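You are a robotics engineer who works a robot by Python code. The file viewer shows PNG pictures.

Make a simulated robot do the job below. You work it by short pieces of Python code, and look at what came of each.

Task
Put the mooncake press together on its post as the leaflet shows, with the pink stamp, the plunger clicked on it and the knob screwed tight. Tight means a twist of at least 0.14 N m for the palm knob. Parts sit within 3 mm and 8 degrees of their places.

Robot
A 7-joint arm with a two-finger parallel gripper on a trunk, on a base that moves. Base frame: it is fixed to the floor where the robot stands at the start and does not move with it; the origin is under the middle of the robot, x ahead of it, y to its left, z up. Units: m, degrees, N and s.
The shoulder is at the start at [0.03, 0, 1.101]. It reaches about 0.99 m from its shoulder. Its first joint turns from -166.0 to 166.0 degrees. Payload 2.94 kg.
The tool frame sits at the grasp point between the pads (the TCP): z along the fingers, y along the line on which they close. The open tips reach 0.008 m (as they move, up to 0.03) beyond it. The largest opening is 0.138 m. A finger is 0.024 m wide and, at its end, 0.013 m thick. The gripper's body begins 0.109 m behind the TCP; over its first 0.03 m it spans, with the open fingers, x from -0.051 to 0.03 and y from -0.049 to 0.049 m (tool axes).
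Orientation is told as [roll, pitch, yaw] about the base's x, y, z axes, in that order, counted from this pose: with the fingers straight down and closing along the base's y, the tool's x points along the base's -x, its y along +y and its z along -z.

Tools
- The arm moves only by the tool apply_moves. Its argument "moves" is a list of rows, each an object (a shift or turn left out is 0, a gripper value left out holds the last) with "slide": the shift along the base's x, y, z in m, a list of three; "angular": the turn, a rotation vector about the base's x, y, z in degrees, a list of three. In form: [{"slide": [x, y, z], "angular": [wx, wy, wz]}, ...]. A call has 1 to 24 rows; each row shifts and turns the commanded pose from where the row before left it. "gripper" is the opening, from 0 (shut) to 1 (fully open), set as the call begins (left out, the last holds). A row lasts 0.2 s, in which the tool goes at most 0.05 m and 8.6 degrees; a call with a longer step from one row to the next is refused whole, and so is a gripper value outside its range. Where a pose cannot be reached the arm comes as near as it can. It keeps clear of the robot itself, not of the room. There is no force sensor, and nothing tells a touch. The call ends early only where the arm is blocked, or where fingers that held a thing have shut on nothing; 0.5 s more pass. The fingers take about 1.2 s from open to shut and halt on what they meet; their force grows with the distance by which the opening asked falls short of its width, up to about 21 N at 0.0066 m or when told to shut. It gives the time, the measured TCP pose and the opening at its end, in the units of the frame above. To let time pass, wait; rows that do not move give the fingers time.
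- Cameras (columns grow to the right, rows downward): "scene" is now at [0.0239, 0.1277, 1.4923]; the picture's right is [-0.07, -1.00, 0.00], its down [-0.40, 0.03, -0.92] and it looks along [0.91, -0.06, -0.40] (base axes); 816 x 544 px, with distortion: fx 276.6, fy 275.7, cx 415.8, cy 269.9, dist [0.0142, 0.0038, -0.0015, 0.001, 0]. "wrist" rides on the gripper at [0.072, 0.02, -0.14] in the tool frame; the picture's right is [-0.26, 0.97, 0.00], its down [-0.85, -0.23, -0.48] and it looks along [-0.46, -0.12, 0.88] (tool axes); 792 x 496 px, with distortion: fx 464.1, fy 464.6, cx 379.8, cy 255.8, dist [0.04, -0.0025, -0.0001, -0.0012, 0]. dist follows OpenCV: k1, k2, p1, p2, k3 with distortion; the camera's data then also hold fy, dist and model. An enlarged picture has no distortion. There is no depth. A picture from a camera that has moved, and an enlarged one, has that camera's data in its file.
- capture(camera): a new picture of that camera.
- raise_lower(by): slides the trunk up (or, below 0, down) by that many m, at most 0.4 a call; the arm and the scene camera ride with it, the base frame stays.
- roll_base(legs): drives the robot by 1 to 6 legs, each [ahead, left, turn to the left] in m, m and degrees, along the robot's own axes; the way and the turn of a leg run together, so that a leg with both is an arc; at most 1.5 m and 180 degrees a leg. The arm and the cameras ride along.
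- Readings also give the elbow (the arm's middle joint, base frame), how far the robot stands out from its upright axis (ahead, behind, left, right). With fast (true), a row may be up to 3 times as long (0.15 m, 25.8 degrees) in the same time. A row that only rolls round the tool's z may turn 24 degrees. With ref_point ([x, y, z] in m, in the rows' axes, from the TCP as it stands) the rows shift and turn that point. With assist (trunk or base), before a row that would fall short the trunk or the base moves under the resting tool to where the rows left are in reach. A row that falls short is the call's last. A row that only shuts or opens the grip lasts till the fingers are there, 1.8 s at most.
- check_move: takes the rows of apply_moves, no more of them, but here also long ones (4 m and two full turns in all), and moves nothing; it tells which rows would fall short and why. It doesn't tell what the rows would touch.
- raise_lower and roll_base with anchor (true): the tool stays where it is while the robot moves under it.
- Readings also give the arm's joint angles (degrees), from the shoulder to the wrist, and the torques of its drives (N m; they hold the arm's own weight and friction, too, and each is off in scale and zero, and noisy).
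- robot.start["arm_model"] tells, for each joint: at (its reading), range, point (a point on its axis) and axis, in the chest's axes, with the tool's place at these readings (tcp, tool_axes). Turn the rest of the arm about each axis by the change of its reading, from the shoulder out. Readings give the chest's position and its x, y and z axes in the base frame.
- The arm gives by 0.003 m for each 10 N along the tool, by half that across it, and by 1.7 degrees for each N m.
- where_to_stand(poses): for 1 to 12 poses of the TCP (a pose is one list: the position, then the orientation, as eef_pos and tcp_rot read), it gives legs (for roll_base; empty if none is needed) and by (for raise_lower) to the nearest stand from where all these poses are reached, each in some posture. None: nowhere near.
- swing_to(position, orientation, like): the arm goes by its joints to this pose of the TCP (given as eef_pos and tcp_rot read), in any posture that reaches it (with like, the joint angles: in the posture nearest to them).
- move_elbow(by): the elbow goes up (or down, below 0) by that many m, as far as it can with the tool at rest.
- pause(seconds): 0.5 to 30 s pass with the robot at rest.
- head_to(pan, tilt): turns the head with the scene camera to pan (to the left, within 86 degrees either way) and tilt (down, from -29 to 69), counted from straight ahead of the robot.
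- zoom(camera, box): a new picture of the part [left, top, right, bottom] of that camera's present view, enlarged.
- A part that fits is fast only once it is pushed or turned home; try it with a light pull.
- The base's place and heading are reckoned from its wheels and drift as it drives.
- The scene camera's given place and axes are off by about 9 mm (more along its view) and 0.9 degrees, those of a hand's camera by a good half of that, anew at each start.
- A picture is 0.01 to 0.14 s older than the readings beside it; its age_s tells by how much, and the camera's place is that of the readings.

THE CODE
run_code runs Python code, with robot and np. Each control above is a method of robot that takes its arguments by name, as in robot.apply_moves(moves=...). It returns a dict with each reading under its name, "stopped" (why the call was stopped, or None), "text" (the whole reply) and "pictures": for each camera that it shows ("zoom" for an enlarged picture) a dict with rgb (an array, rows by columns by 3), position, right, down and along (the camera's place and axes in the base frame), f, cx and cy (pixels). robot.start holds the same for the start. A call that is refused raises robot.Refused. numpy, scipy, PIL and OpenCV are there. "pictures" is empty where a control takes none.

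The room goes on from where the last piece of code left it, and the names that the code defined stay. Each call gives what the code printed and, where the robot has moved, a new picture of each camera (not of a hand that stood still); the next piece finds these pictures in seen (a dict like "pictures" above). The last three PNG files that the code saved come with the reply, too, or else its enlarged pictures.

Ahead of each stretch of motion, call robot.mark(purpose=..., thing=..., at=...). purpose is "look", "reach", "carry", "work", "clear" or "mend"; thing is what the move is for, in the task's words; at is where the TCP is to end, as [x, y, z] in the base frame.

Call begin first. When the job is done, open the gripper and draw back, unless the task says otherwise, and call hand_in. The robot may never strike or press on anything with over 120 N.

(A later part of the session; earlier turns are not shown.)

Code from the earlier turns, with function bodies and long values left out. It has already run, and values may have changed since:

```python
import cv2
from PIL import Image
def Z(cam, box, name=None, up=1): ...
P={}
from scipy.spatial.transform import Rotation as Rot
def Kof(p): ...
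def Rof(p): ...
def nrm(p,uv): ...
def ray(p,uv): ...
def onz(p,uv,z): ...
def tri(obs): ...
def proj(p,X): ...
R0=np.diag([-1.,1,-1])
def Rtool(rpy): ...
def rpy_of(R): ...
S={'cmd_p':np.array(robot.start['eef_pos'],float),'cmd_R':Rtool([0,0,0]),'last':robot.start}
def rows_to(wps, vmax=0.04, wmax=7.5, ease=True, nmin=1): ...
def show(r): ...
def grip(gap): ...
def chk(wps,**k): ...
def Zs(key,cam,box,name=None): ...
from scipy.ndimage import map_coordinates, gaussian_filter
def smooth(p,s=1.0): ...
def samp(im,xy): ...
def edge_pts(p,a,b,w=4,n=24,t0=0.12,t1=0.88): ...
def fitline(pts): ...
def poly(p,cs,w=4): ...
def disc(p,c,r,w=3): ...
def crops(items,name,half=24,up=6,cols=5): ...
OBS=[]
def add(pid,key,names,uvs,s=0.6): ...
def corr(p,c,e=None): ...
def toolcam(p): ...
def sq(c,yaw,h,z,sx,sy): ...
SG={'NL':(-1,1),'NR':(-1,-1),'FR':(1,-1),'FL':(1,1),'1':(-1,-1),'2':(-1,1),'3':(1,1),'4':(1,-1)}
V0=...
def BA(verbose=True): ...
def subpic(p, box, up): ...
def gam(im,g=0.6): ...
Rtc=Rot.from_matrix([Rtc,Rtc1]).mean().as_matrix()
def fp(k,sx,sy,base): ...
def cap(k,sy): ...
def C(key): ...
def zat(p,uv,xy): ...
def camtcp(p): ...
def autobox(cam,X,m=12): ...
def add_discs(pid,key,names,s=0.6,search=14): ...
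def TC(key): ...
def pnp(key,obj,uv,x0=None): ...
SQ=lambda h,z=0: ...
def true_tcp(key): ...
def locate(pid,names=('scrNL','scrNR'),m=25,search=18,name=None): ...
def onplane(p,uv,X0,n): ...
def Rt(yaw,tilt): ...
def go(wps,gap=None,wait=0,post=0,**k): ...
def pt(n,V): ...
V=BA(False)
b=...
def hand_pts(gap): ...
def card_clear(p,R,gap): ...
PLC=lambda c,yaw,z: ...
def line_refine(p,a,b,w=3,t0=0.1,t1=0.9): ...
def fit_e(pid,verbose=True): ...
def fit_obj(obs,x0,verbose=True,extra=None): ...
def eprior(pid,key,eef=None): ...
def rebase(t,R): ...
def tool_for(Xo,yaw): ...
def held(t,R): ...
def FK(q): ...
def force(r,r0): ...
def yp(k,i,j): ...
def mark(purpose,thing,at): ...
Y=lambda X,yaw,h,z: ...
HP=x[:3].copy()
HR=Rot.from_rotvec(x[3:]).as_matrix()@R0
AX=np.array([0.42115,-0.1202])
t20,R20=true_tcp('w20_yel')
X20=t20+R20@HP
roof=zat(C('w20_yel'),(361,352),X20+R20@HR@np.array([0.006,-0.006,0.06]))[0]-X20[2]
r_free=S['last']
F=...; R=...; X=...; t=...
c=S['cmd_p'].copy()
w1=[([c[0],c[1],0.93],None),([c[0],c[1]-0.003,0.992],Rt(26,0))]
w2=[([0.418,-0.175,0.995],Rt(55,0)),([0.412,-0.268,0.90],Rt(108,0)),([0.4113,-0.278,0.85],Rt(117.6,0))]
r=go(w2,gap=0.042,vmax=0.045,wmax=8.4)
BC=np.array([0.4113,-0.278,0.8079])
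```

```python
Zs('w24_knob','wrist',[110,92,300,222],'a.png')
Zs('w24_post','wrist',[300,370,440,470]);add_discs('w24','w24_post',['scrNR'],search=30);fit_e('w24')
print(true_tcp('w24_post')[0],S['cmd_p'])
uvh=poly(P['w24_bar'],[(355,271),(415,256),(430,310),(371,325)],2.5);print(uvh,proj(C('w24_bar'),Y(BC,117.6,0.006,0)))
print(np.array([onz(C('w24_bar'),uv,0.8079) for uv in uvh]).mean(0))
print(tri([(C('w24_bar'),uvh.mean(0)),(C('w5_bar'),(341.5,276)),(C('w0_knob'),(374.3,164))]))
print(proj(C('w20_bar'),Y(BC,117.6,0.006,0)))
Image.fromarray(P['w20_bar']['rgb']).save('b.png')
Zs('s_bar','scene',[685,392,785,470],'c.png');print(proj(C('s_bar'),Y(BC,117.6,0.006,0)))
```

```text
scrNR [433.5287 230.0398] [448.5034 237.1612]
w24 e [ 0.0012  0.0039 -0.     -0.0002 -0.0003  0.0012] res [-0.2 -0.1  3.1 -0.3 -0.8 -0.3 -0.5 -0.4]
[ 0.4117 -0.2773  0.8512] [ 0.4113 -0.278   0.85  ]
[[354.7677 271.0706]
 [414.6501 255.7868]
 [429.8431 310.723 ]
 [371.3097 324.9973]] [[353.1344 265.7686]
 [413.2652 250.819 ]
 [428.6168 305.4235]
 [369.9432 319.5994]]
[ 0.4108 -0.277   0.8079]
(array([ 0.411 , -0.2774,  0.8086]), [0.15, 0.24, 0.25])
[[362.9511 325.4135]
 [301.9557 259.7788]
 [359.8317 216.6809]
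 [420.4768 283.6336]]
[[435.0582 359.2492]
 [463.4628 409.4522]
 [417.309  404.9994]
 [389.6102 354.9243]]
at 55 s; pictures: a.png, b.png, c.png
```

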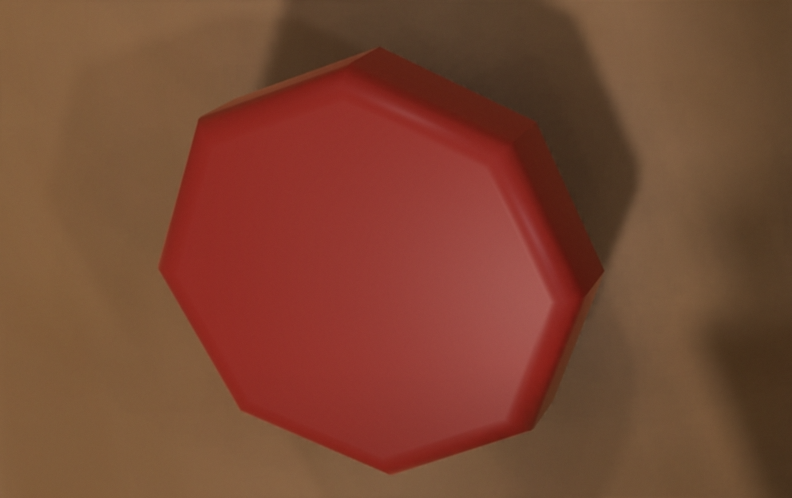

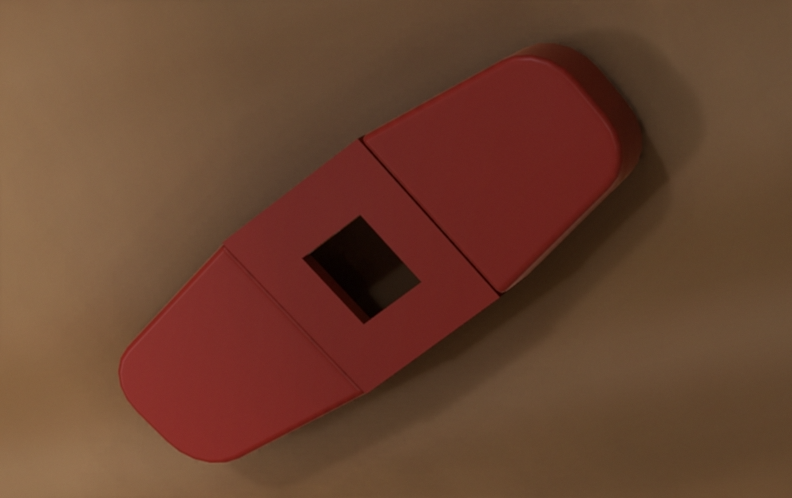

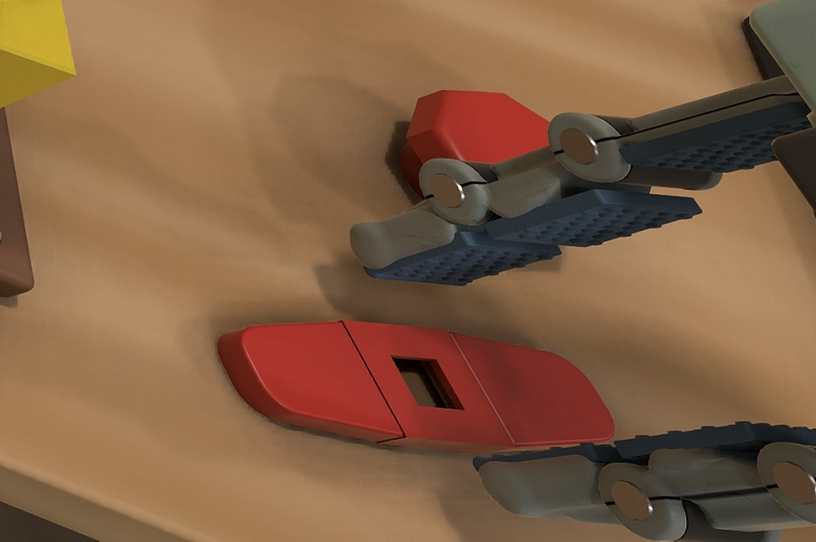

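```python
V0['barp']=([0.411,-0.2774,117.6,0.006,0.8086],None);V['barp']=np.array(V0['barp'][0])
_pt2=pt
def pt(n,V):
    if n.startswith('bh'): v=V['barp'];return sq(v[:2],v[2],v[3],v[4],*SG[n[2:]])
    return _pt2(n,V)
NB=['bh1','bh2','bh3','bh4']
add('w24','w24_bar',NB,uvh,0.8)
add('w20','w20_bar',NB,poly(P['w20_bar'],[(364,324),(302,258),(360,215),(421,282)],2.5),0.8)
add('w5','w5_bar',NB,poly(P['w5_bar'],[(348,330),(280,265),(336,222),(402,287)],2.5),0.8)
add('w0','w0_knob',NB,poly(P['w0_knob'],[(374,188),(347,164),(375,140),(401,164)],2.5),0.8)
cw_old=V['cw'].copy();es=V['e_s']
V=BA(False);V['e_s']=V['e_s11'];print(V['post'],V['barp'],V['cw'],Rtc@(V['cw']-cw_old)[:3],V['stamp3'],V['cs'])
E=np.array([V['e_w%d'%i]-V0['e_w%d'%i][0] for i in range(12,25)]);print(np.round(E*1000,1))
t,R=true_tcp('w24_post');print(t,rpy_of(R));rebase(t,R)
b=V['barp']
r=go([([b[0],b[1],b[4]-0.010+0.002+0.030],Rt(b[2],0))],vmax=0.011,ease=False)
r=grip(0.02)
Zs('w25_bar','wrist',[290,170,480,310],'a.png');
```

```text
[ 0.4207 -0.1208  9.9748  0.0431  0.8144  0.8624] [  0.4104  -0.2776 117.7623   0.006    0.8089] [ 0.0004 -0.0085 -0.0096  0.0034  0.0058  0.0011] [ 0.0003  0.0002 -0.0002] [ 0.4208 -0.1206  9.9675  0.8666] [ 0.0076  0.0071  0.0143 -0.0113 -0.0081 -0.0096]
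Traceback (most recent call last):
  File "code51", line 14, in <module>
    E=np.array([V['e_w%d'%i]-V0['e_w%d'%i][0] for i in range(12,25)]);print(np.round(E*1000,1))
                ~^^^^^^^^^^^
KeyError: 'e_w19'
at 55 s; pictures: none, as the robot has not moved
```

```python
E=np.array([V['e_w%d'%i]-V0['e_w%d'%i][0] for i in range(12,25) if 'e_w%d'%i in V]);print(np.round(E*1000,1))
t,R=true_tcp('w24_post');print(t,rpy_of(R));rebase(t,R)
b=V['barp']
r=go([([b[0],b[1],b[4]-0.010+0.002+0.030],Rt(b[2],0))],vmax=0.011,ease=False)
r=grip(0.02)
Zs('w25_bar','wrist',[290,170,480,310],'a.png');
print(proj(TC('w25_bar'),np.array(SQ(0.006))@R0+[0,0,0.022]))
```

```text
[[ 0.7 -0.4  0.2 -0.2 -0.4  0. ]
 [-0.4  0.2 -0.1  0.   0.1  0.3]
 [-0.4  0.2 -0.3 -0.   0.1  0.3]
 [ 0.4 -0.5 -0.3 -0.3 -0.1 -0.1]
 [-0.   0.6  0.1  0.2  0.   0.1]
 [ 0.1 -0.   0.1  0.1 -0.  -0.2]
 [ 0.   0.   0.   0.   0.   0. ]
 [-0.1  0.7  0.2  0.2 -0.   1.2]
 [-0.1  0.2 -1.   0.2  0.1 -0. ]
 [ 0.6 -0.5  0.3 -0.3 -0.3  0. ]
 [-0.2 -0.1 -0.4  0.1  0.1 -0.4]
 [ 1.  -0.3 -0.2 -0.1 -0.3 -0.1]]
[ 0.4112 -0.2774  0.8514] [ -0.2914   0.252  117.6333]
t 55.9 pos [0.4115, -0.2822, 0.8299] rot [0.2, 0.3, 117.5] gap 0.0421 stopped None | err mm [ 1.11 -4.62 -0.95]
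   q [63.8, 42.3, 35.4, 108.2, -36.8, 41.1, -124.2] tau [0.56, -23.47, 4.78, -2.67, -0.08, 0.13, -0.09]
    ["joints allow a turn about the tool's z of: [360.0, -70.0]"]
t 57.0 pos [0.4113, -0.2822, 0.83] rot [0.2, 0.4, 118.0] gap 0.028 stopped None | err mm [ 0.91 -4.62 -0.85]
   q [63.9, 42.4, 35.5, 108.3, -37.0, 41.2, -124.6] tau [-0.19, -23.09, 4.81, -3.07, -0.08, 0.04, 0.0]
    ["joints allow a turn about the tool's z of: [360.0, -70.0]"]
[[298.5619 250.9111]
 [402.0927 225.4754]
 [428.6729 316.8083]
 [327.9204 340.83  ]]
at 57 s; pictures: scene, wrist, a.png
```

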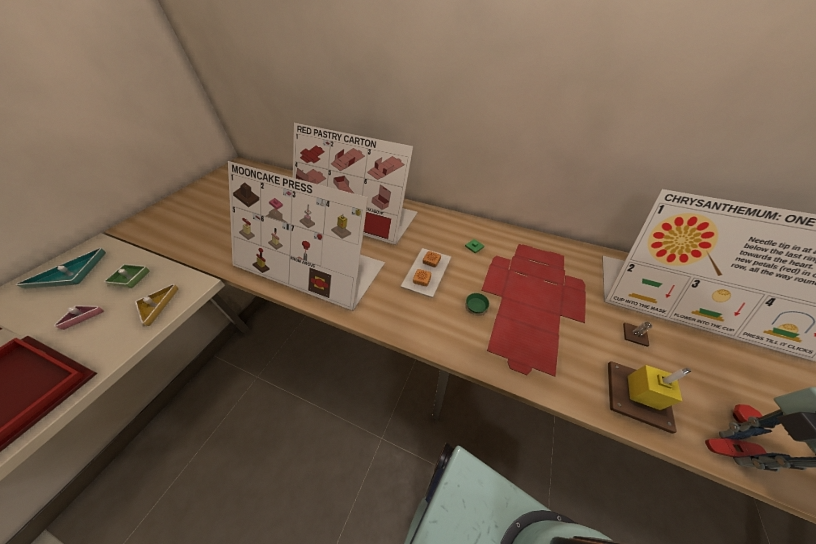

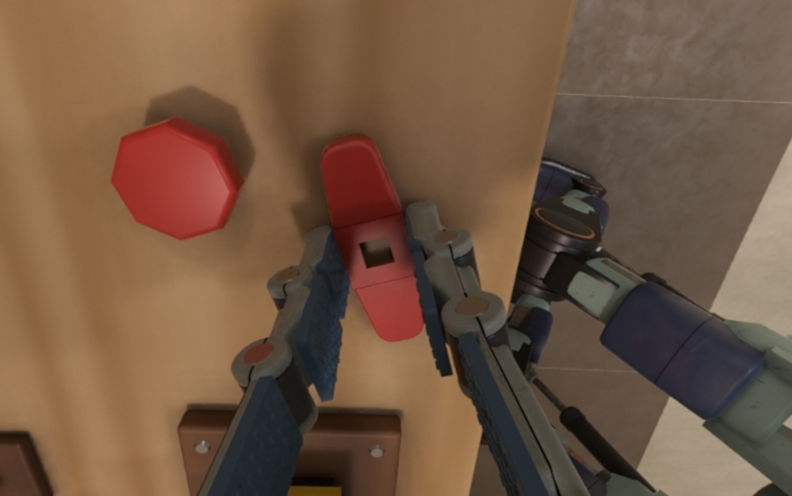

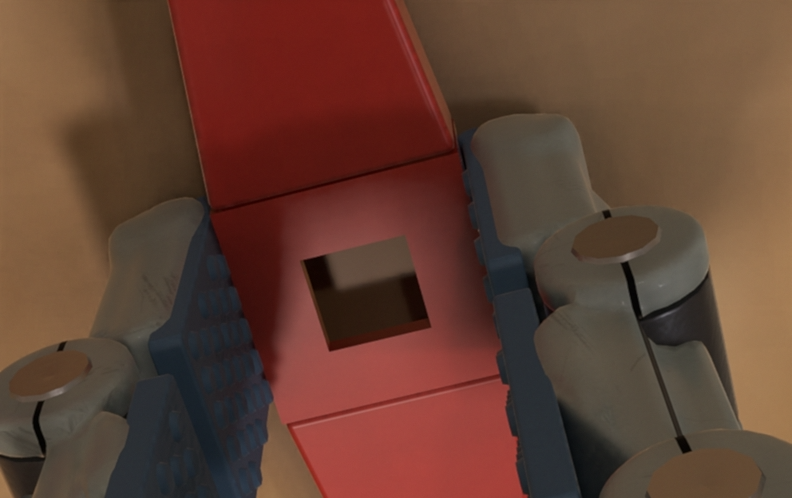

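```python
t,R=locate('w25',('scrNR','scrFR'),m=14,search=25)
uvh=poly(P['w25_bar'],[(300,261),(405,235),(432,327),(330,351)],3)
xb=fit_obj([('w25_bar',X,uv) for X,uv in zip(SQ(0.006),uvh)],[0.4104,-0.2776,0.8089,0,0,117.8],extra=lambda x:np.array([x[3]*10,x[4]*10,(x[2]-0.8089)/0.0003]))
HP=R.T@(xb[:3]-t);HR=R.T@Rot.from_euler('xyz',xb[3:6],degrees=True).as_matrix();print(HP*1000,Rot.from_matrix(HR@R0).as_rotvec(degrees=True))
yo=fit_obj([('s_yel2',[-.026,-.026,0],(424,419)),('s_yel2',[-.026,.026,0],(252,357)),('s_yel2',[.026,.026,0],(240,217)),('s_yel2',[-.026,-.026,.0608],(552,362)),('s_yel2',[-.026,.026,.0608],(362,297)),('s_yel2',[.026,.026,.0608],(343,151))],[0.421,-0.121,0.82,0,0,10],extra=lambda x:np.array([x[3]*10,x[4]*10,(x[2]-0.8206)/0.0002]))
print('tip',onz(C('s_yel2'),(591,177),0.9476))
AX=np.array([0.4207,-0.1205])
tf,Rf=tool_for([AX[0],AX[1],0.963],100.1)
c=S['cmd_p'].copy()
mark("carry","red bar",tool_for([AX[0],AX[1],0.8926],100.1)[0])
r=go([(c+[0,0.002,0.04],None),([0.415,-0.22,0.975],Rt(108,0)),([0.42,-0.145,1.0],Rf),(tf,Rf)],vmax=0.04)
t,R=locate('w26',('scrNR','scrFR'),m=14,search=25);X,e=held(t,R);print('cmd-true',(S['cmd_p']-t)*1000)
Zs('w26_bar','wrist',[290,170,480,310],'a.png');Zs('s_g','scene',[615,335,745,425],'b.png');print(proj(C('s_g'),Y(X,e[2],0.006,0)))
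```

```text
scrNR [742.348  264.4344] [743.6825 263.966 ]
scrFR [ 57.157  244.7506] [ 57.9004 229.1387]
true tcp [ 0.4109 -0.2781  0.8303] [ -0.0384   0.3635 118.3137] res [-0.2 -9.7  0.2  9.8 -0.1  1.9  0.   1.8 -7.6  6.5]
obj [  0.4105  -0.2773   0.809   -0.0116  -0.0126 117.453 ] res [-1.6  0.2  0.6  1.1 -0.5  0.2  1.5 -1.6 -0.1 -0.1  0.2]
[-0.9474  0.0383 21.3834] [-0.0294 -0.3757  0.8609]
obj [ 0.4207 -0.1207  0.8206 -0.0018  0.0477 10.296 ] res [-0.3 -1.2  1.  -0.6  0.6  0.5 -1.3  0.9  0.3  0.7 -0.2 -0.2 -0.   0.5  0.2]
tip [ 0.4195 -0.1208  0.9476]
t 59.1 pos [0.422, -0.1253, 0.9837] rot [0.3, 0.3, 100.6] gap 0.028 stopped None | err mm [ 1.12 -4.01 -0.69]
   q [57.7, 17.8, 46.9, 115.0, -16.6, 53.9, -103.0] tau [0.25, -15.38, 2.89, -4.28, -0.02, 0.0, -0.05]
    ["joints allow a turn about the tool's z of: [290.0, -110.0]"]
scrNR [715.5796 135.7371] [725.1522 135.0238]
scrFR [ 65.6075 310.9979] [ 65.7431 311.8915]
true tcp [ 0.4225 -0.1216  0.9806] [  0.2259   0.4114 100.8382] res [-2.9  0.   2.9 -0.3  1.3  0.8 -6.1 -0.1 -0.4  0.5]
held at [ 0.4222 -0.1208  0.9592] [ 0.2519  0.0393 99.9757]
cmd-true [-1.6035  0.2672  3.7708]
[[511.6589 173.1906]
 [520.8531 210.6102]
 [472.2397 194.9178]
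 [463.8232 157.9611]]
at 59 s; pictures: scene, wrist, a.png, b.png
```

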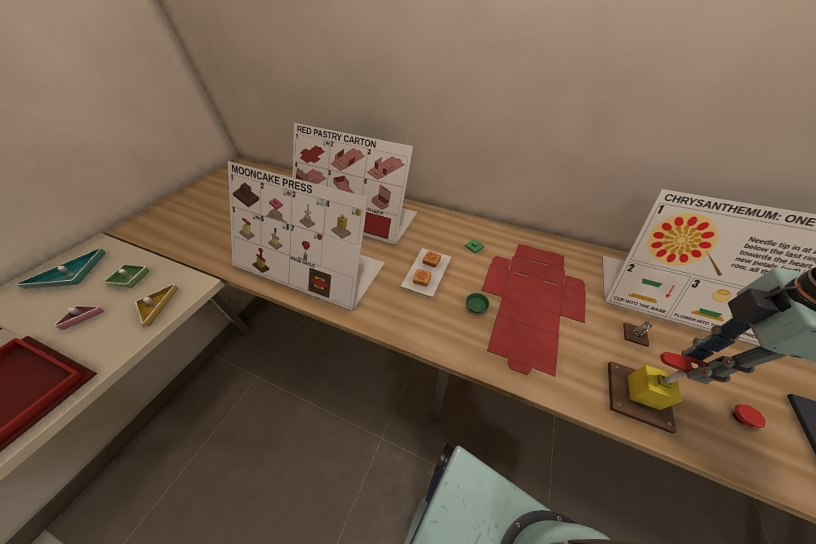

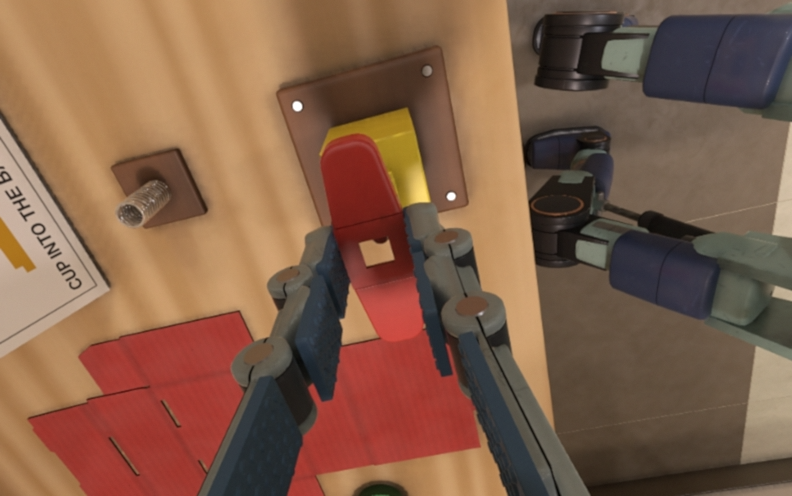

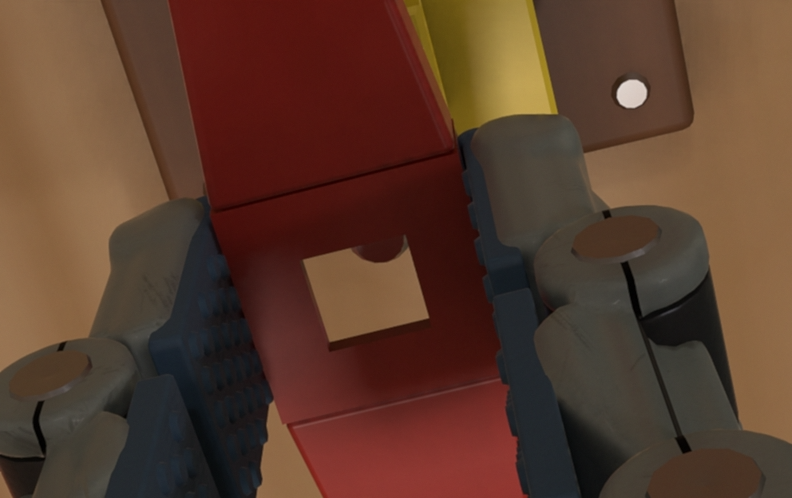

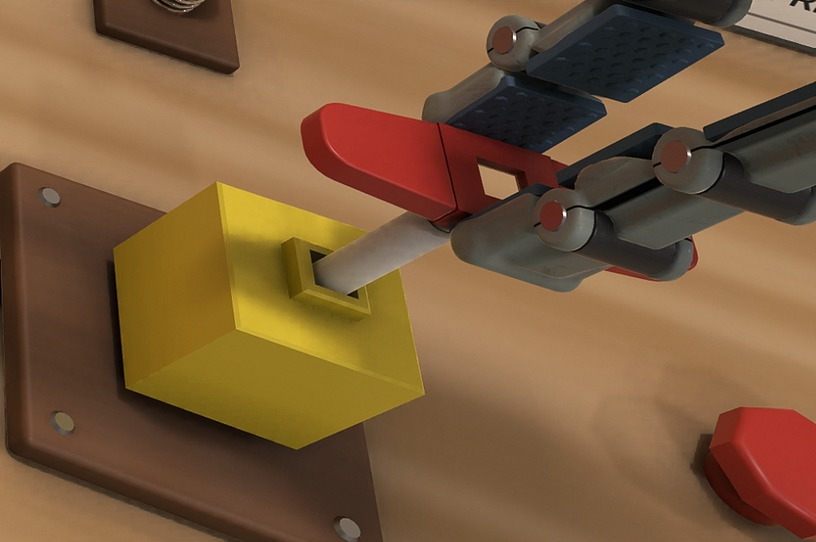

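```python
it=[(P[o[1]],o[3]) for o in OBS if o[1] in('w25_post','w26_post','w24_post')]
print([(o[1],o[2],o[3]) for o in OBS if o[1] in('w25_post','w26_post','w24_post')])
it+=add_discs('w26','w26_bar',['scrNL'],search=20)
crops(it,'a.png',half=40,up=4,cols=3)
crops([(P['s_g'],(500,180))],'b.png',half=70,up=6,cols=1)
```

```text
[('w24_post', 'scrNR', array([448.5034, 237.1612])), ('w25_post', 'scrNR', array([743.6825, 263.966 ])), ('w25_post', 'scrFR', array([ 57.9004, 229.1387])), ('w26_post', 'scrNR', array([725.1522, 135.0238])), ('w26_post', 'scrFR', array([ 65.7431, 311.8915]))]
scrNL [636.1865  96.9314] [631.3169  93.2276]
at 59 s; pictures: a.png, b.png
```

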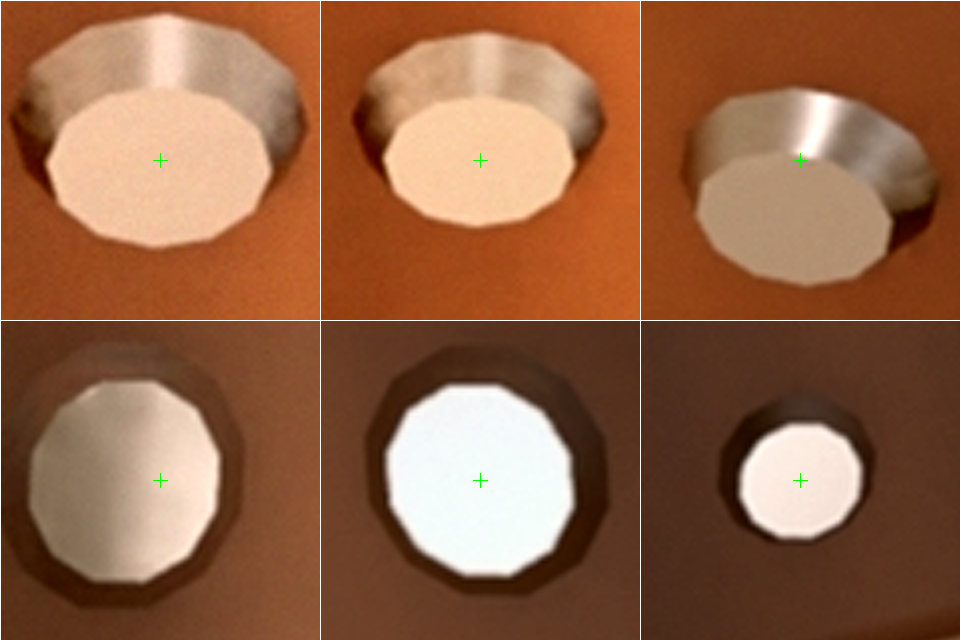

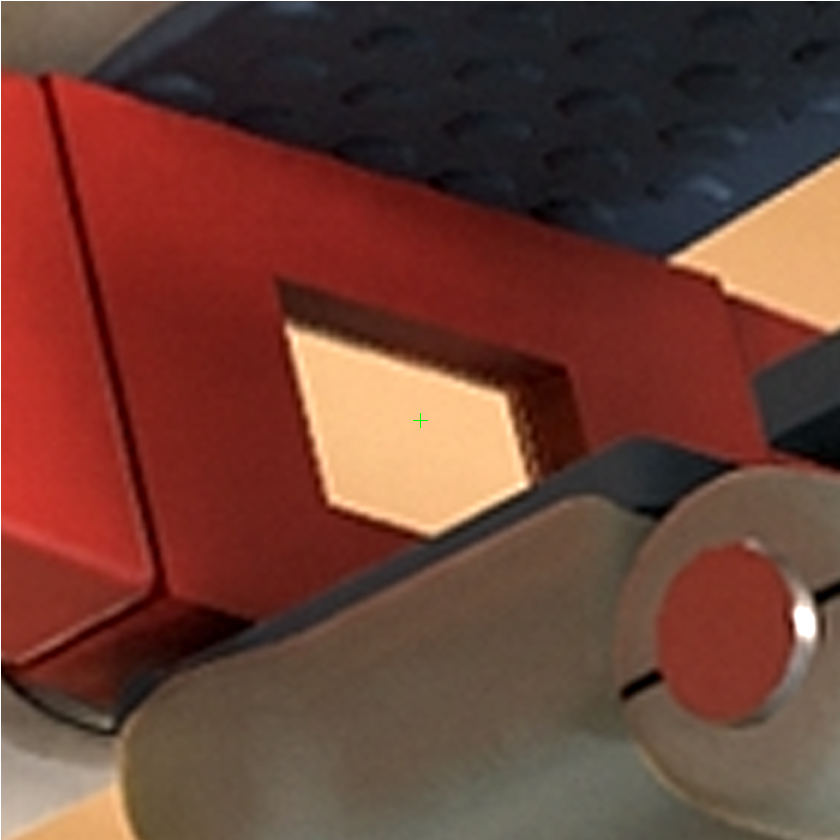

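```python
def ring_match(key,X,rad,search=20,q=None):
    p=P[key];q=q or C(key);a=np.linspace(0,2*np.pi,60,endpoint=False);c0=proj(q,X)[0]
    U=proj(q,np.array(X)+rad*np.c_[np.cos(a),np.sin(a),0*a])-c0
    T=np.roll(U,-1,0)-np.roll(U,1,0);Nn=np.c_[T[:,1],-T[:,0]];Nn/=np.linalg.norm(Nn,axis=1)[:,None]
    g=np.log(smooth(p,1.0)[...,2]+10);gy,gx=np.gradient(g)
    def score(cs):
        xy=cs[:,None,:]+U[None];f=lambda im:map_coordinates(im,[xy[...,1],xy[...,0]],order=1,mode='nearest')
        return np.sqrt(np.abs(f(gx)*Nn[:,0]+f(gy)*Nn[:,1])).mean(1)
    c=c0
    for s,st in ((search,1),(1.5,0.15)):
        o=np.arange(-s,s+1e-6,st);cs=c+np.array(np.meshgrid(o,o)).reshape(2,-1).T;sc=score(cs);c=cs[np.argmax(sc)]
    return c,sc.max()
V['e_w25']=V0['e_w25'][0];V['e_w26']=V0['e_w26'][0]
print([(rr,round(ring_match('w26_post',pt('scrFR',V),rr)[1],3)) for rr in (0.0023,0.00235,0.0024,0.00245,0.0025,0.00255)])
rs=np.arange(0.0022,0.0027,0.000025);RS=rs[np.argmax([ring_match('w26_post',pt('scrFR',V),rr)[1] for rr in rs])];print(RS)
def add_discs(pid,key,names,s=0.6,search=20):
    out=[];OBS[:]=[o for o in OBS if not(o[1]==key and o[2] in names)]
    for n in names:
        c,sc=ring_match(key,pt(n,V),RS,search);add(pid,key,[n],[c],s);out.append((P[key],c));print(n,proj(C(key),pt(n,V))[0],c,round(sc,2))
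    return out
add_discs('w24','w24_post',['scrNR']);add_discs('w25','w25_post',['scrNR','scrFR']);add_discs('w26','w26_post',['scrNR','scrFR']);add_discs('w26','w26_bar',['scrNL'])
fit_e('w25');fit_e('w26')
t,R=true_tcp('w25_bar')
BO=lambda k:[(k,X,uv) for X,uv in zip(SQ(0.006),uvh)]+[(k,[-0.0142,-0.014,0],(211,210)),(k,[-0.0142,0.014,0],(458,151)),(k,[0.0142,-0.014,0],(286,424))]
xb=fit_obj(BO('w25_bar'),[0.4104,-0.2776,0.8089,0,0,117.8],extra=lambda x:np.array([x[3]*10,x[4]*10,(x[2]-0.8089)/0.0003]))
HP=R.T@(xb[:3]-t);HR=R.T@Rot.from_euler('xyz',xb[3:6],degrees=True).as_matrix();print(HP*1000,Rot.from_matrix(HR@R0).as_rotvec(degrees=True))
t,R=true_tcp('w26_bar');X,e=held(t,R)
xb=fit_obj(BO('w26_bar')+[('s_g',SQ(0.006)[0],(524.7,171.3)),('s_g',SQ(0.006)[2],(484.7,194)),('s_g',SQ(0.006)[3],(475.7,156))],[*X,*e],extra=lambda x:np.array([(x[3]-e[0])*5,(x[4]-e[1])*5]))
print(R.T@(xb[:3]-t)*1000)
print('tip pred',proj(C('w26_bar'),[0.4207,-0.1205,0.9472]),ring_match('w26_bar',[0.4207,-0.1205,0.9472],0.003,15))
print('rod tip',tri([(C('s_yel2'),(591,177)),(C('w23_yel'),(387,490))]))
```

```text
[(0.0023, np.float64(0.272)), (0.00235, np.float64(0.277)), (0.0024, np.float64(0.284)), (0.00245, np.float64(0.291)), (0.0025, np.float64(0.3)), (0.00255, np.float64(0.311))]
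0.0026749999999999973
scrNR [448.5048 237.1732] [445.6548 240.7732] 0.22
scrNR [742.348  264.4344] [741.048  265.8344] 0.23
scrFR [ 57.157  244.7506] [ 58.457  245.9006] 0.23
scrNR [715.5796 135.7371] [718.7796 138.1371] 0.3
scrFR [ 65.6075 310.9979] [ 67.2075 315.8479] 0.34
scrNL [630.5199  93.4527] [628.0699  93.3027] 0.38
w25 e [ 0.0001  0.0028  0.0004 -0.     -0.0001  0.0016] res [ 0.6 -0.2 -0.6  0.1  0.  -1.3  0.7 -0.  -0.2  0.1]
w26 e [-0.0003  0.0029  0.0006  0.      0.0001  0.0012] res [-3.3  0.7  0.5 -3.4  5.5  2.4  0.4 -0.8  0.3  0.1  0.2 -0.5]
obj [  0.41    -0.2791   0.8091   0.0056  -0.0436 117.6915] res [-1.3  0.3  0.6  0.3  0.3 -1.   2.6 -1.8  0.4  2.1 -0.1  0.5 -2.6 -0.6  0.1 -0.4  0.6]
[-1.0012  0.0559 21.6107] [ 0.2516 -0.3317  0.366 ]
held at [ 0.4217 -0.1215  0.9622] [ -0.0047   0.072  100.4326]
obj [  0.4217  -0.1217   0.9627   0.0352  -0.0339 100.4368] res [-1.5  0.2  0.7  0.1  0.5 -0.7  2.6 -1.5  0.   1.8  0.2  0.1 -2.7 -0.1 -0.6  0.1  0.3 -0.4  0.3  0.4  0.2 -0.5]
[-0.7744  0.1207 21.1417]
tip pred [[375.6884 243.3249]] (array([378.2884, 240.1749]), np.float64(0.2800501274618222))
rod tip (array([ 0.4195, -0.1208,  0.9482]), [0.43, 0.43])
at 59 s; pictures: none, as the robot has not moved
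```

```python
rs=np.arange(0.0026,0.0033,0.00003);sc=[ring_match('w26_post',pt('scrFR',V),rr)[1] for rr in rs];RS=rs[np.argmax(sc)];print(RS,np.round(sc,2))
V['e_w25']=V0['e_w25'][0];V['e_w26']=V0['e_w26'][0]
add_discs('w24','w24_post',['scrNR']);add_discs('w25','w25_post',['scrNR','scrFR']);add_discs('w26','w26_post',['scrNR','scrFR']);add_discs('w26','w26_bar',['scrNL'])
for i,o in enumerate(OBS):
    if o[2].startswith('scr'):
        c,s_=ring_match(o[1],pt(o[2],V),RS,6)
        if np.linalg.norm(c-o[3])>0.7: print(o[1],o[2],c-o[3],s_)
        OBS[i]=(o[0],o[1],o[2],c,o[4])
V=BA(False);V['e_s']=V['e_s11'];print(V['post'],V['barp'],V['cw'],V['stamp3']);fit_e('w26')
t,R=true_tcp('w26_bar');X,e=held(t,R)
xb=fit_obj(BO('w26_bar')+[('s_g',SQ(0.006)[0],(524.7,171.3)),('s_g',SQ(0.006)[2],(484.7,194)),('s_g',SQ(0.006)[3],(475.7,156))],[*X,*e],extra=lambda x:np.array([(x[3]-e[0])*5,(x[4]-e[1])*5]))
HP=R.T@(xb[:3]-t);HR=R.T@Rot.from_euler('xyz',xb[3:6],degrees=True).as_matrix();print(HP*1000)
print('rod tip',tri([(C('s_yel2'),(591,177)),(C('w23_yel'),(387,490))]))
yo=fit_obj([('s_yel2',[-.026,-.026,0],(424,419)),('s_yel2',[-.026,.026,0],(252,357)),('s_yel2',[.026,.026,0],(240,217)),('s_yel2',[-.026,-.026,.0608],(552,362)),('s_yel2',[-.026,.026,.0608],(362,297)),('s_yel2',[.026,.026,.0608],(343,151))],[0.421,-0.121,0.82,0,0,10],extra=lambda x:np.array([x[3]*10,x[4]*10,(x[2]-0.8206)/0.0002]))
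for rr in (0.0028,0.003,0.0032):
    a=ring_match('s_yel2',[0.4200,-0.1207,0.9476],rr,8);b_=ring_match('w26_bar',[0.4200,-0.1207,0.9476],rr,12);c_=ring_match('s_rod',[0.4207,-0.1205,0.9476],rr,8);d_=ring_match('w17_pl',[0.4207,-0.1205,0.9476],rr,8)
    print(rr,a,b_,tri([(C('s_yel2'),a[0]),(C('w26_bar'),b_[0])]),'before',d_[1],tri([(C('s_rod'),c_[0]),(C('w17_pl'),d_[0])]))
```

```text
0.0031100000000000012 [0.32 0.33 0.34 0.35 0.36 0.37 0.39 0.41 0.43 0.47 0.51 0.55 0.58 0.61 0.64 0.66 0.67 0.67 0.67 0.65 0.63 0.59 0.55 0.5 ]
scrNR [448.5048 237.1732] [448.2048 238.4732] 0.31
scrNR [742.348  264.4344] [743.348  264.1344] 0.32
scrFR [ 57.157  244.7506] [ 56.157  243.6006] 0.33
scrNR [715.5796 135.7371] [716.1296 135.4371] 0.5
scrFR [ 65.6075 310.9979] [ 65.7575 311.9979] 0.67
scrNL [630.5199  93.4527] [631.3699  93.4527] 0.66
s11_post scrNR [0.5396 0.5485] 0.4803440791345642
[ 0.4207 -0.1209  9.9706  0.0431  0.8145  0.8625] [  0.4104  -0.2777 117.7657   0.006    0.8089] [ 0.0004 -0.0083 -0.0097  0.0037  0.0054  0.001 ] [ 0.4208 -0.1206  9.9613  0.8667]
w26 e [-0.0005  0.0032  0.0003 -0.      0.0001  0.0009] res [-0.   0.5  0.2 -0.9 -0.3  0.4  0.1 -0.1 -0.3 -0.   0.1 -0.8]
held at [ 0.4216 -0.1212  0.9619] [ -0.0087   0.0759 100.4182]
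obj [  0.4216  -0.1216   0.9629   0.0559   0.0068 100.4344] res [-1.6  0.2  0.9  0.   0.8 -0.6  2.5 -1.4 -0.4  1.6  0.5 -0.2 -2.8  0.2 -0.6 -0.   0.2 -0.4  0.1  0.2  0.3 -0.3]
[-0.5889  0.171  20.5989]
rod tip (array([ 0.4195, -0.1207,  0.9483]), [0.44, 0.44])
obj [ 0.4208 -0.1207  0.8206  0.0014  0.0441 10.3108] res [-0.2 -1.2  0.9 -0.5  0.6  0.5 -1.2  1.   0.3  0.6 -0.2 -0.3  0.   0.4  0.2]
0.0028 (array([591.0985, 175.1719]), np.float64(0.20508836127611707)) (array([379.0794, 241.5559]), np.float64(0.2816096523732402)) (array([ 0.4201, -0.1208,  0.9478]), [0.06, 0.06]) before 0.2569909731456224 (array([ 0.4208, -0.1202,  0.9476]), [0.04, 0.04])
0.003 (array([591.9985, 174.9219]), np.float64(0.19544119090491793)) (array([378.2294, 240.1559]), np.float64(0.27753754087451543)) (array([ 0.4202, -0.121 ,  0.9479]), [0.02, 0.02]) before 0.2731921472537374 (array([ 0.4209, -0.1202,  0.9477]), [0.06, 0.06])
0.0032 (array([587.3985, 177.0219]), np.float64(0.1990579495169327)) (array([376.3794, 238.7059]), np.float64(0.27147216168461724)) (array([ 0.4203, -0.1206,  0.9464]), [0.26, 0.26]) before 0.25775340200250507 (array([ 0.421 , -0.1202,  0.9479]), [0.08, 0.08])
at 59 s; pictures: none, as the robot has not moved
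```

```python
HP=np.array([-0.0007,0.00015,0.0209])
rebase(t,R);r_free=S['last']
r=go([tool_for([0.4203,-0.1208,0.954],100.3),tool_for([0.4203,-0.1208,0.930],100.3)],vmax=0.006,ease=False);F=force(r,r_free)
t,R=locate('w27',('scrNR','scrFR'),m=14);X,e=held(t,R);print('cmd-true',(S['cmd_p']-t)*1000)
if X[2]<0.932 and F[2]>-4:
    r=go([tool_for([0.4206,-0.1207,0.903],100.3)],vmax=0.01,ease=False);F=force(r,r_free)
    t,R=locate('w28',('scrNR','scrFR'),m=14);X,e=held(t,R);print('cmd-true',(S['cmd_p']-t)*1000)
Zs('w28_bar','wrist',[270,115,490,380],'a.png');Zs('s_g','scene',[615,345,715,420],'b.png');
```

```text
t 60.7 pos [0.4204, -0.1241, 0.9518] rot [0.2, 0.3, 100.7] gap 0.028 stopped None | err mm [-0.22 -2.8   0.9 ]
   q [55.5, 20.8, 44.8, 117.6, -19.9, 49.1, -100.1] tau [-0.03, -15.17, 2.35, -4.2, -0.1, 0.12, -0.05]
    ["joints allow a turn about the tool's z of: [350.0, -110.0]"]
force by the hand [-0.3904 -0.3158 -0.2383]
scrNR [725.774  130.8421] [725.074  127.2921] 0.39
scrFR [ 61.8363 308.9697] [ 58.6863 306.2697] 0.66
true tcp [ 0.4197 -0.1206  0.9508] [  0.2448   0.39   100.8178] res [-0.5  0.2  0.6 -0.2 -0.3  0.9 -1.3  0.3  0.2 -0. ]
held at [ 0.4193 -0.1201  0.9299] [  0.0563  -0.01   100.4673]
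cmd-true [ 0.9506 -0.7411  0.0879]
t 61.8 pos [0.4202, -0.1245, 0.9252] rot [0.2, 0.3, 100.7] gap 0.028 stopped None | err mm [-0.72 -3.3   1.3 ]
   q [54.5, 24.2, 43.9, 118.9, -24.0, 45.8, -96.6] tau [-0.31, -17.35, 3.28, -3.63, -0.09, -0.01, 0.02]
    ["joints allow a turn about the tool's z of: [340.0, -110.0]"]
force by the hand [-0.1572  0.0627  1.1652]
scrNR [724.8849 131.2222] [723.1849 131.0722] 0.39
scrFR [ 49.8028 312.2033] [ 46.3528 312.7533] 0.65
true tcp [ 0.42   -0.1211  0.9243] [  0.2631   0.3928 100.7267] res [-0.3  0.2  0.4 -0.3 -0.5  0.2 -1.1 -0.   0.3 -0.1]
held at [ 0.4196 -0.1206  0.9034] [  0.0747  -0.0071 100.376 ]
cmd-true [ 0.923  -0.1298 -0.4378]
at 62 s; pictures: scene, wrist, a.png, b.png
```

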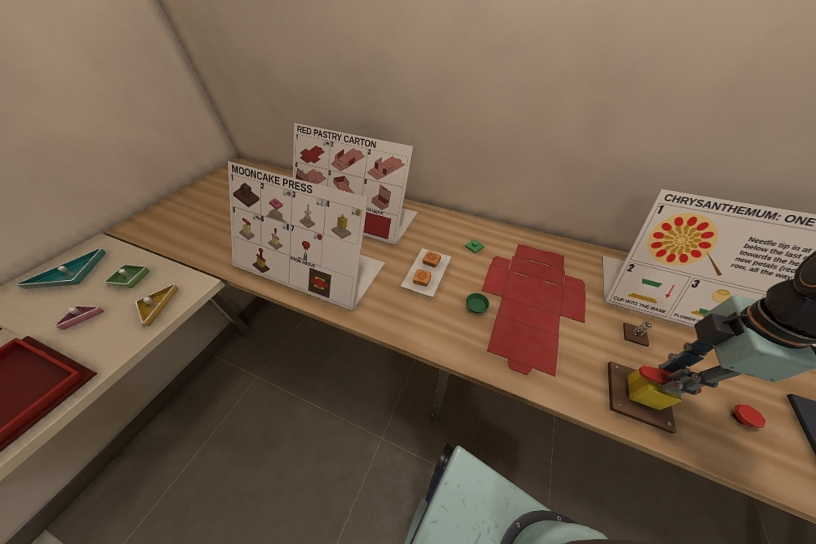

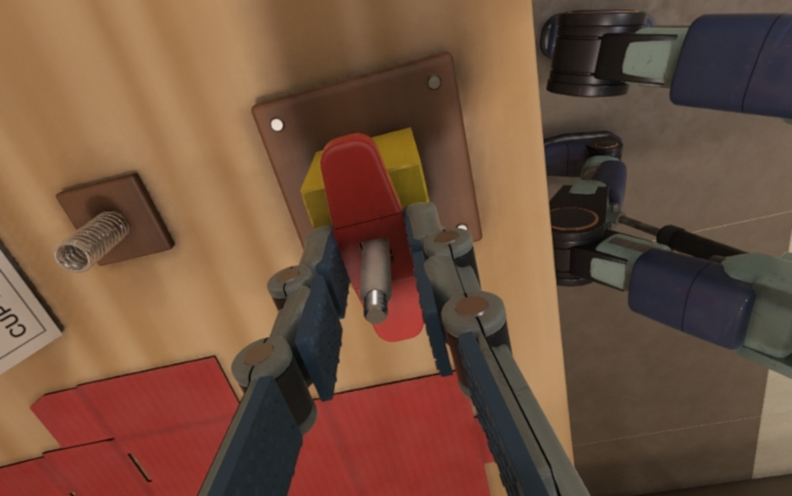

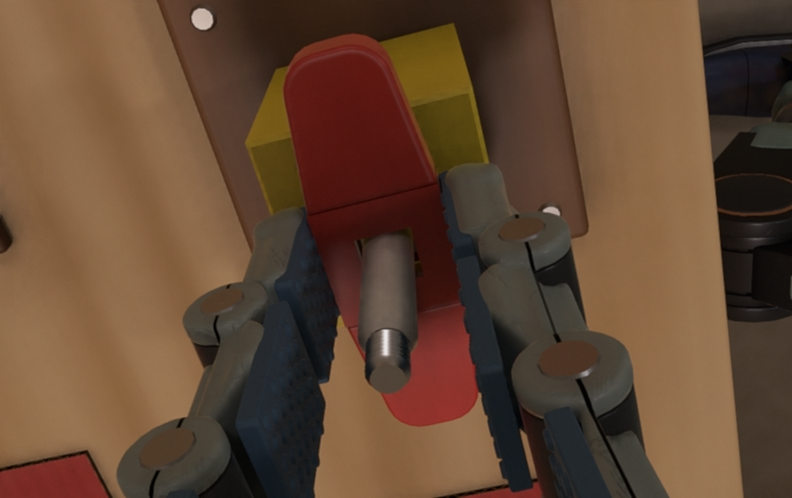

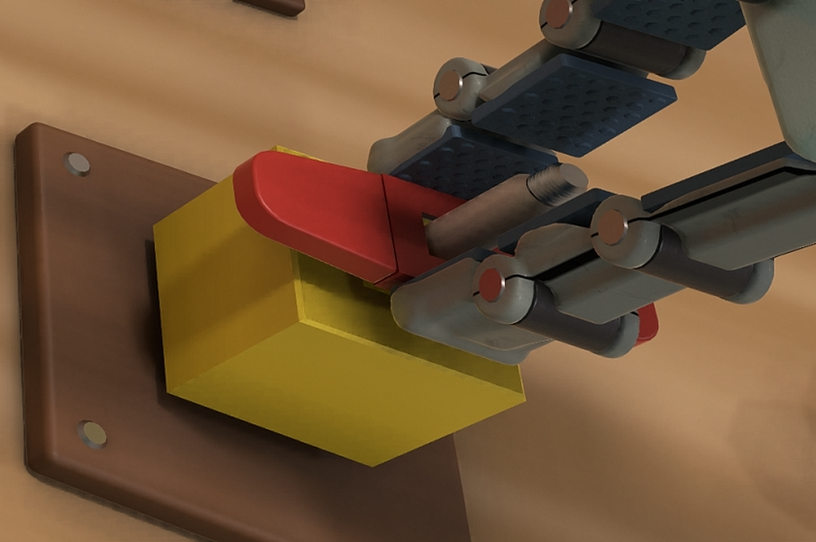

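```python
Zs('w28_spr','wrist',[30,165,200,280])
rebase(t,R);r_free=S['last']
r=go([tool_for([0.4206,-0.1207,0.9015],100.3),tool_for([0.4206,-0.1207,0.8905],100.3)],vmax=0.0027,ease=False);F=force(r,r_free)
t,R=locate('w29',('scrNR','scrFR'),m=14);X,e=held(t,R);print('cmd-true',(S['cmd_p']-t)*1000)
Zs('w29_bar','wrist',[270,115,490,380],'a.png');Zs('s_g','scene',[615,345,715,420],'b.png');Image.fromarray(P['w28_spr']['rgb']).save('c.png')
```

```text
t 63.0 pos [0.4221, -0.1247, 0.9143] rot [0.2, 0.3, 100.7] gap 0.028 stopped None | err mm [ 1.18 -3.5   2.9 ]
   q [53.2, 25.6, 42.8, 118.9, -25.5, 44.6, -95.4] tau [-0.78, -13.11, 2.12, -2.83, -0.13, -0.21, 0.07]
    ["joints allow a turn about the tool's z of: [340.0, -110.0]"]
force by the hand [ 1.0066 -0.2472 -8.7044]
scrNR [726.1708 132.0169] [719.0208 127.5669] 0.38
scrFR [ 47.6301 310.2294] [ 40.9301 308.2294] 0.64
true tcp [ 0.4215 -0.121   0.9139] [  0.3065   0.3958 100.896 ] res [ 0.5  1.5 -0.3 -1.4 -1.4  0.8  0.1  0.2  0.8 -1.4]
held at [ 0.4211 -0.1205  0.893 ] [  0.118   -0.0039 100.5451]
cmd-true [-0.5468 -0.1883 -2.4517]
at 63 s; pictures: scene, wrist, a.png, b.png, c.png
```

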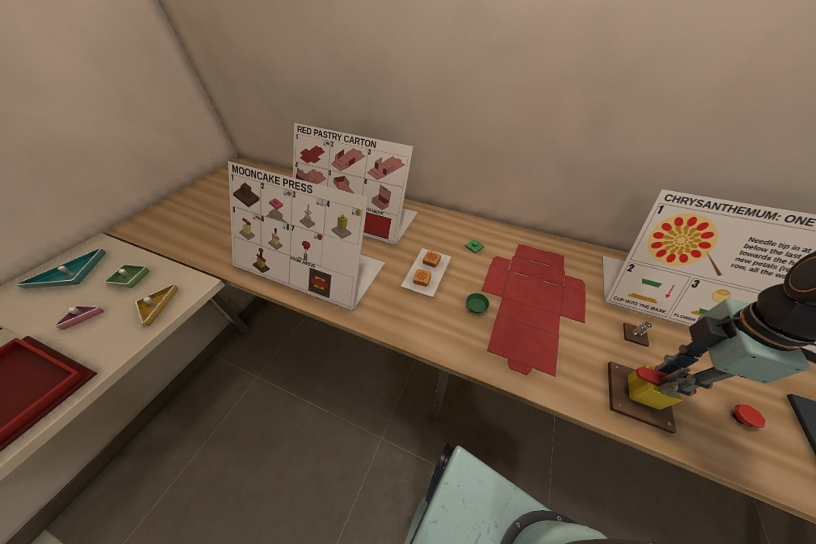

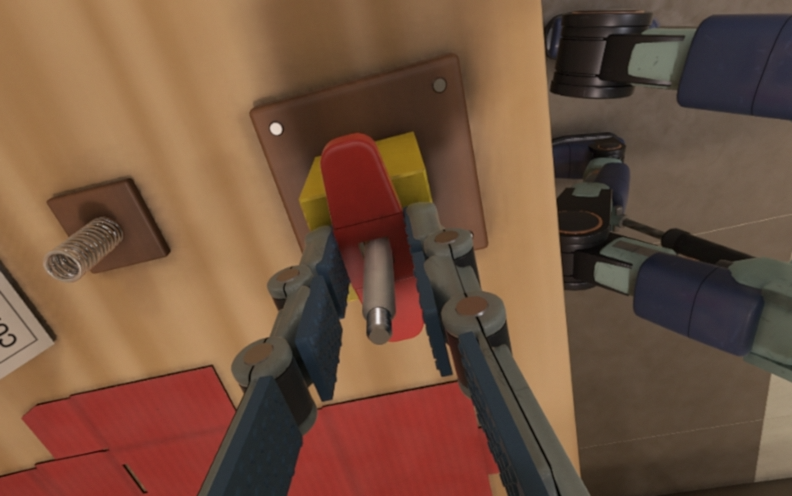

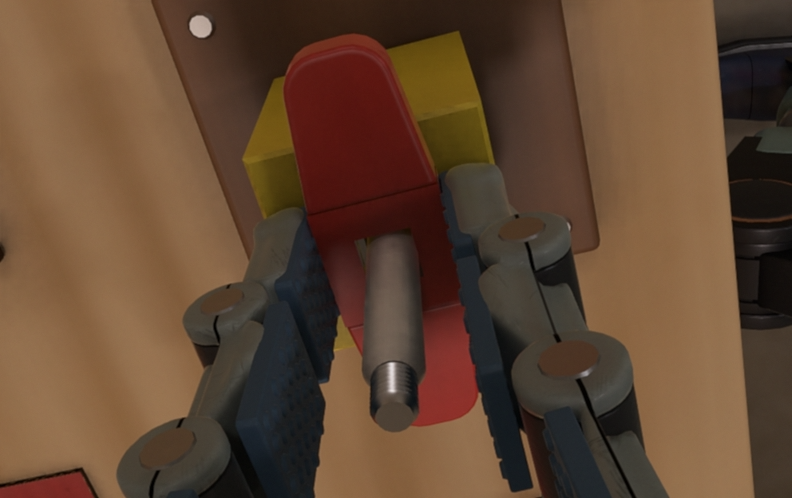

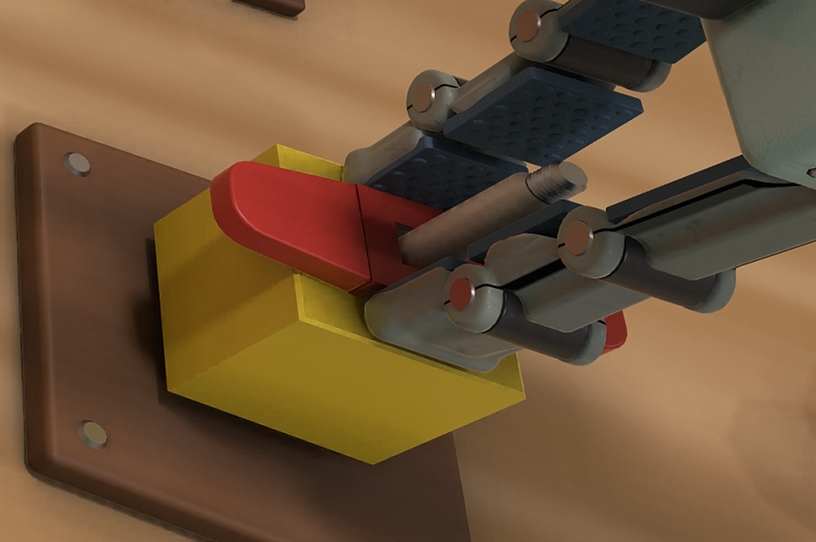

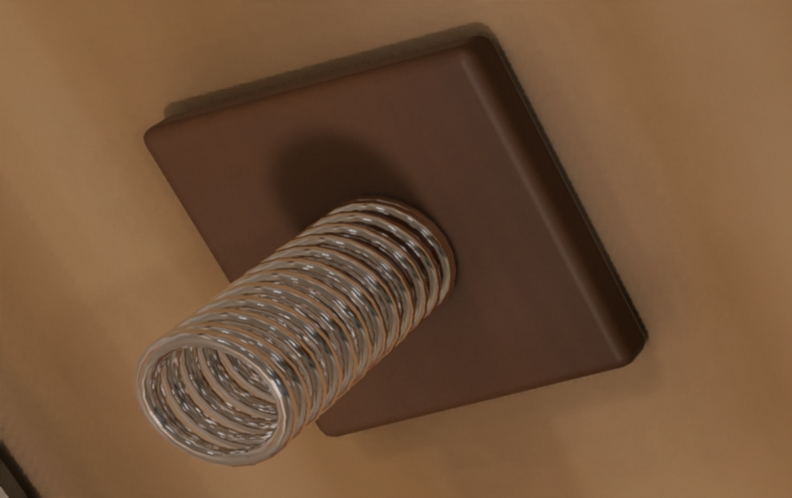

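```python
sp,e_=tri([(C('w0_spr'),(438,376)),(C('s2_spr'),(524,203)),(C('w5_spr'),(419,411)),(C('w7_spr'),(423,424)),(C('w28_spr'),(214,400))]);print(sp,e_)
def draw_rings(key,rings,g=0.8):
    im=np.ascontiguousarray(gam(P[key]['rgb'],g));q=C(key);a=np.linspace(0,2*np.pi,28,endpoint=False)
    for X,rad in rings:
        for uv in proj(q,np.array(X)+rad*np.c_[np.cos(a),np.sin(a),0*a]): cv2.circle(im,(int(round(uv[0]*16)),int(round(uv[1]*16))),16,(0,255,0),-1,cv2.LINE_AA,4)
    return im
print('OD',np.linalg.norm(onz(C('w5_spr'),(356,411),sp[2])-onz(C('w5_spr'),(482,411),sp[2])),'ID',np.linalg.norm(onz(C('w5_spr'),(369,411),sp[2])-onz(C('w5_spr'),(469,411),sp[2])))
print('bottom',zat(C('w5_spr'),(394,192),sp),zat(C('w7_spr'),(393,217),sp))
c=S['cmd_p'].copy()
w1=[([c[0],c[1],0.988],None)]
w2=[([0.47,-0.115,0.992],Rt(100,0)),([sp[0]-0.012,sp[1],0.925],Rt(100,0)),([sp[0],sp[1],0.888],Rt(100,0))]
chk(w1+w2)
mark("clear","red bar",w1[-1][0])
r=go(w1,gap=0.038,wait=1,vmax=0.04)
t,R=locate('w30',('scrNR','scrFR','scrNL'),m=14);rebase(t,R);Zs('w30_rod','wrist',[290,100,470,280]);Zs('s_bar2','scene',[615,345,715,420],'b.png')
mark("reach","spring",[sp[0],sp[1],0.855])
r=go(w2,vmax=0.04)
Zs('w31_spr','wrist',[290,150,470,290],'a.png');print(eprior('w31','w31_spr'))
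Image.fromarray(draw_rings('w31_spr',[(sp,0.008),([sp[0],sp[1],0.807],0.008)])).save('a.png')
```

```text
[ 0.5798 -0.103   0.8509] [0.32, 0.24, 0.23, 0.08, 0.25]
OD 0.018504478052661952 ID 0.014686093506824873
bottom (np.float64(0.8077), np.float64(0.28)) (np.float64(0.8079), np.float64(0.17))
9 every row is in reach
t 64.5 pos [0.4207, -0.1258, 0.9881] rot [0.2, 0.3, 100.7] gap 0.0376 stopped None | err mm [-0.22 -4.6   0.1 ]
   q [58.6, 17.3, 47.9, 114.9, -16.4, 54.4, -103.1] tau [-0.45, -15.47, 2.55, -4.52, -0.01, 0.1, -0.02]
    ["joints allow a turn about the tool's z of: [290.0, -110.0]"]
scrNR [564.6189  31.169 ] [566.4689  27.169 ] 0.45
scrFR [140.1442 145.0316] [141.1442 141.8816] 0.68
scrNL [644.1654 440.4546] [646.3154 437.6046] 0.66
true tcp [ 0.4211 -0.1217  0.9877] [  0.283    0.3353 100.8863] res [ 0.   0.4  0.3 -0.4 -0.5  0.1  0.6  1.1 -0.4  0.5 -0.2 -0.5]
t 66.4 pos [0.5801, -0.1071, 0.8878] rot [0.0, 0.2, 99.8] gap 0.0376 stopped None | err mm [ 0.29 -4.07 -0.2 ]
   q [35.2, 47.3, 37.7, 86.8, -32.5, 57.2, -88.4] tau [0.08, -26.96, 5.3, -3.73, -0.09, -0.02, 0.0]
    ["joints allow a turn about the tool's z of: [320.0, -100.0]"]
[-0.0005 -0.0002  0.0014]
at 66 s; pictures: scene, wrist, b.png, a.png
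```

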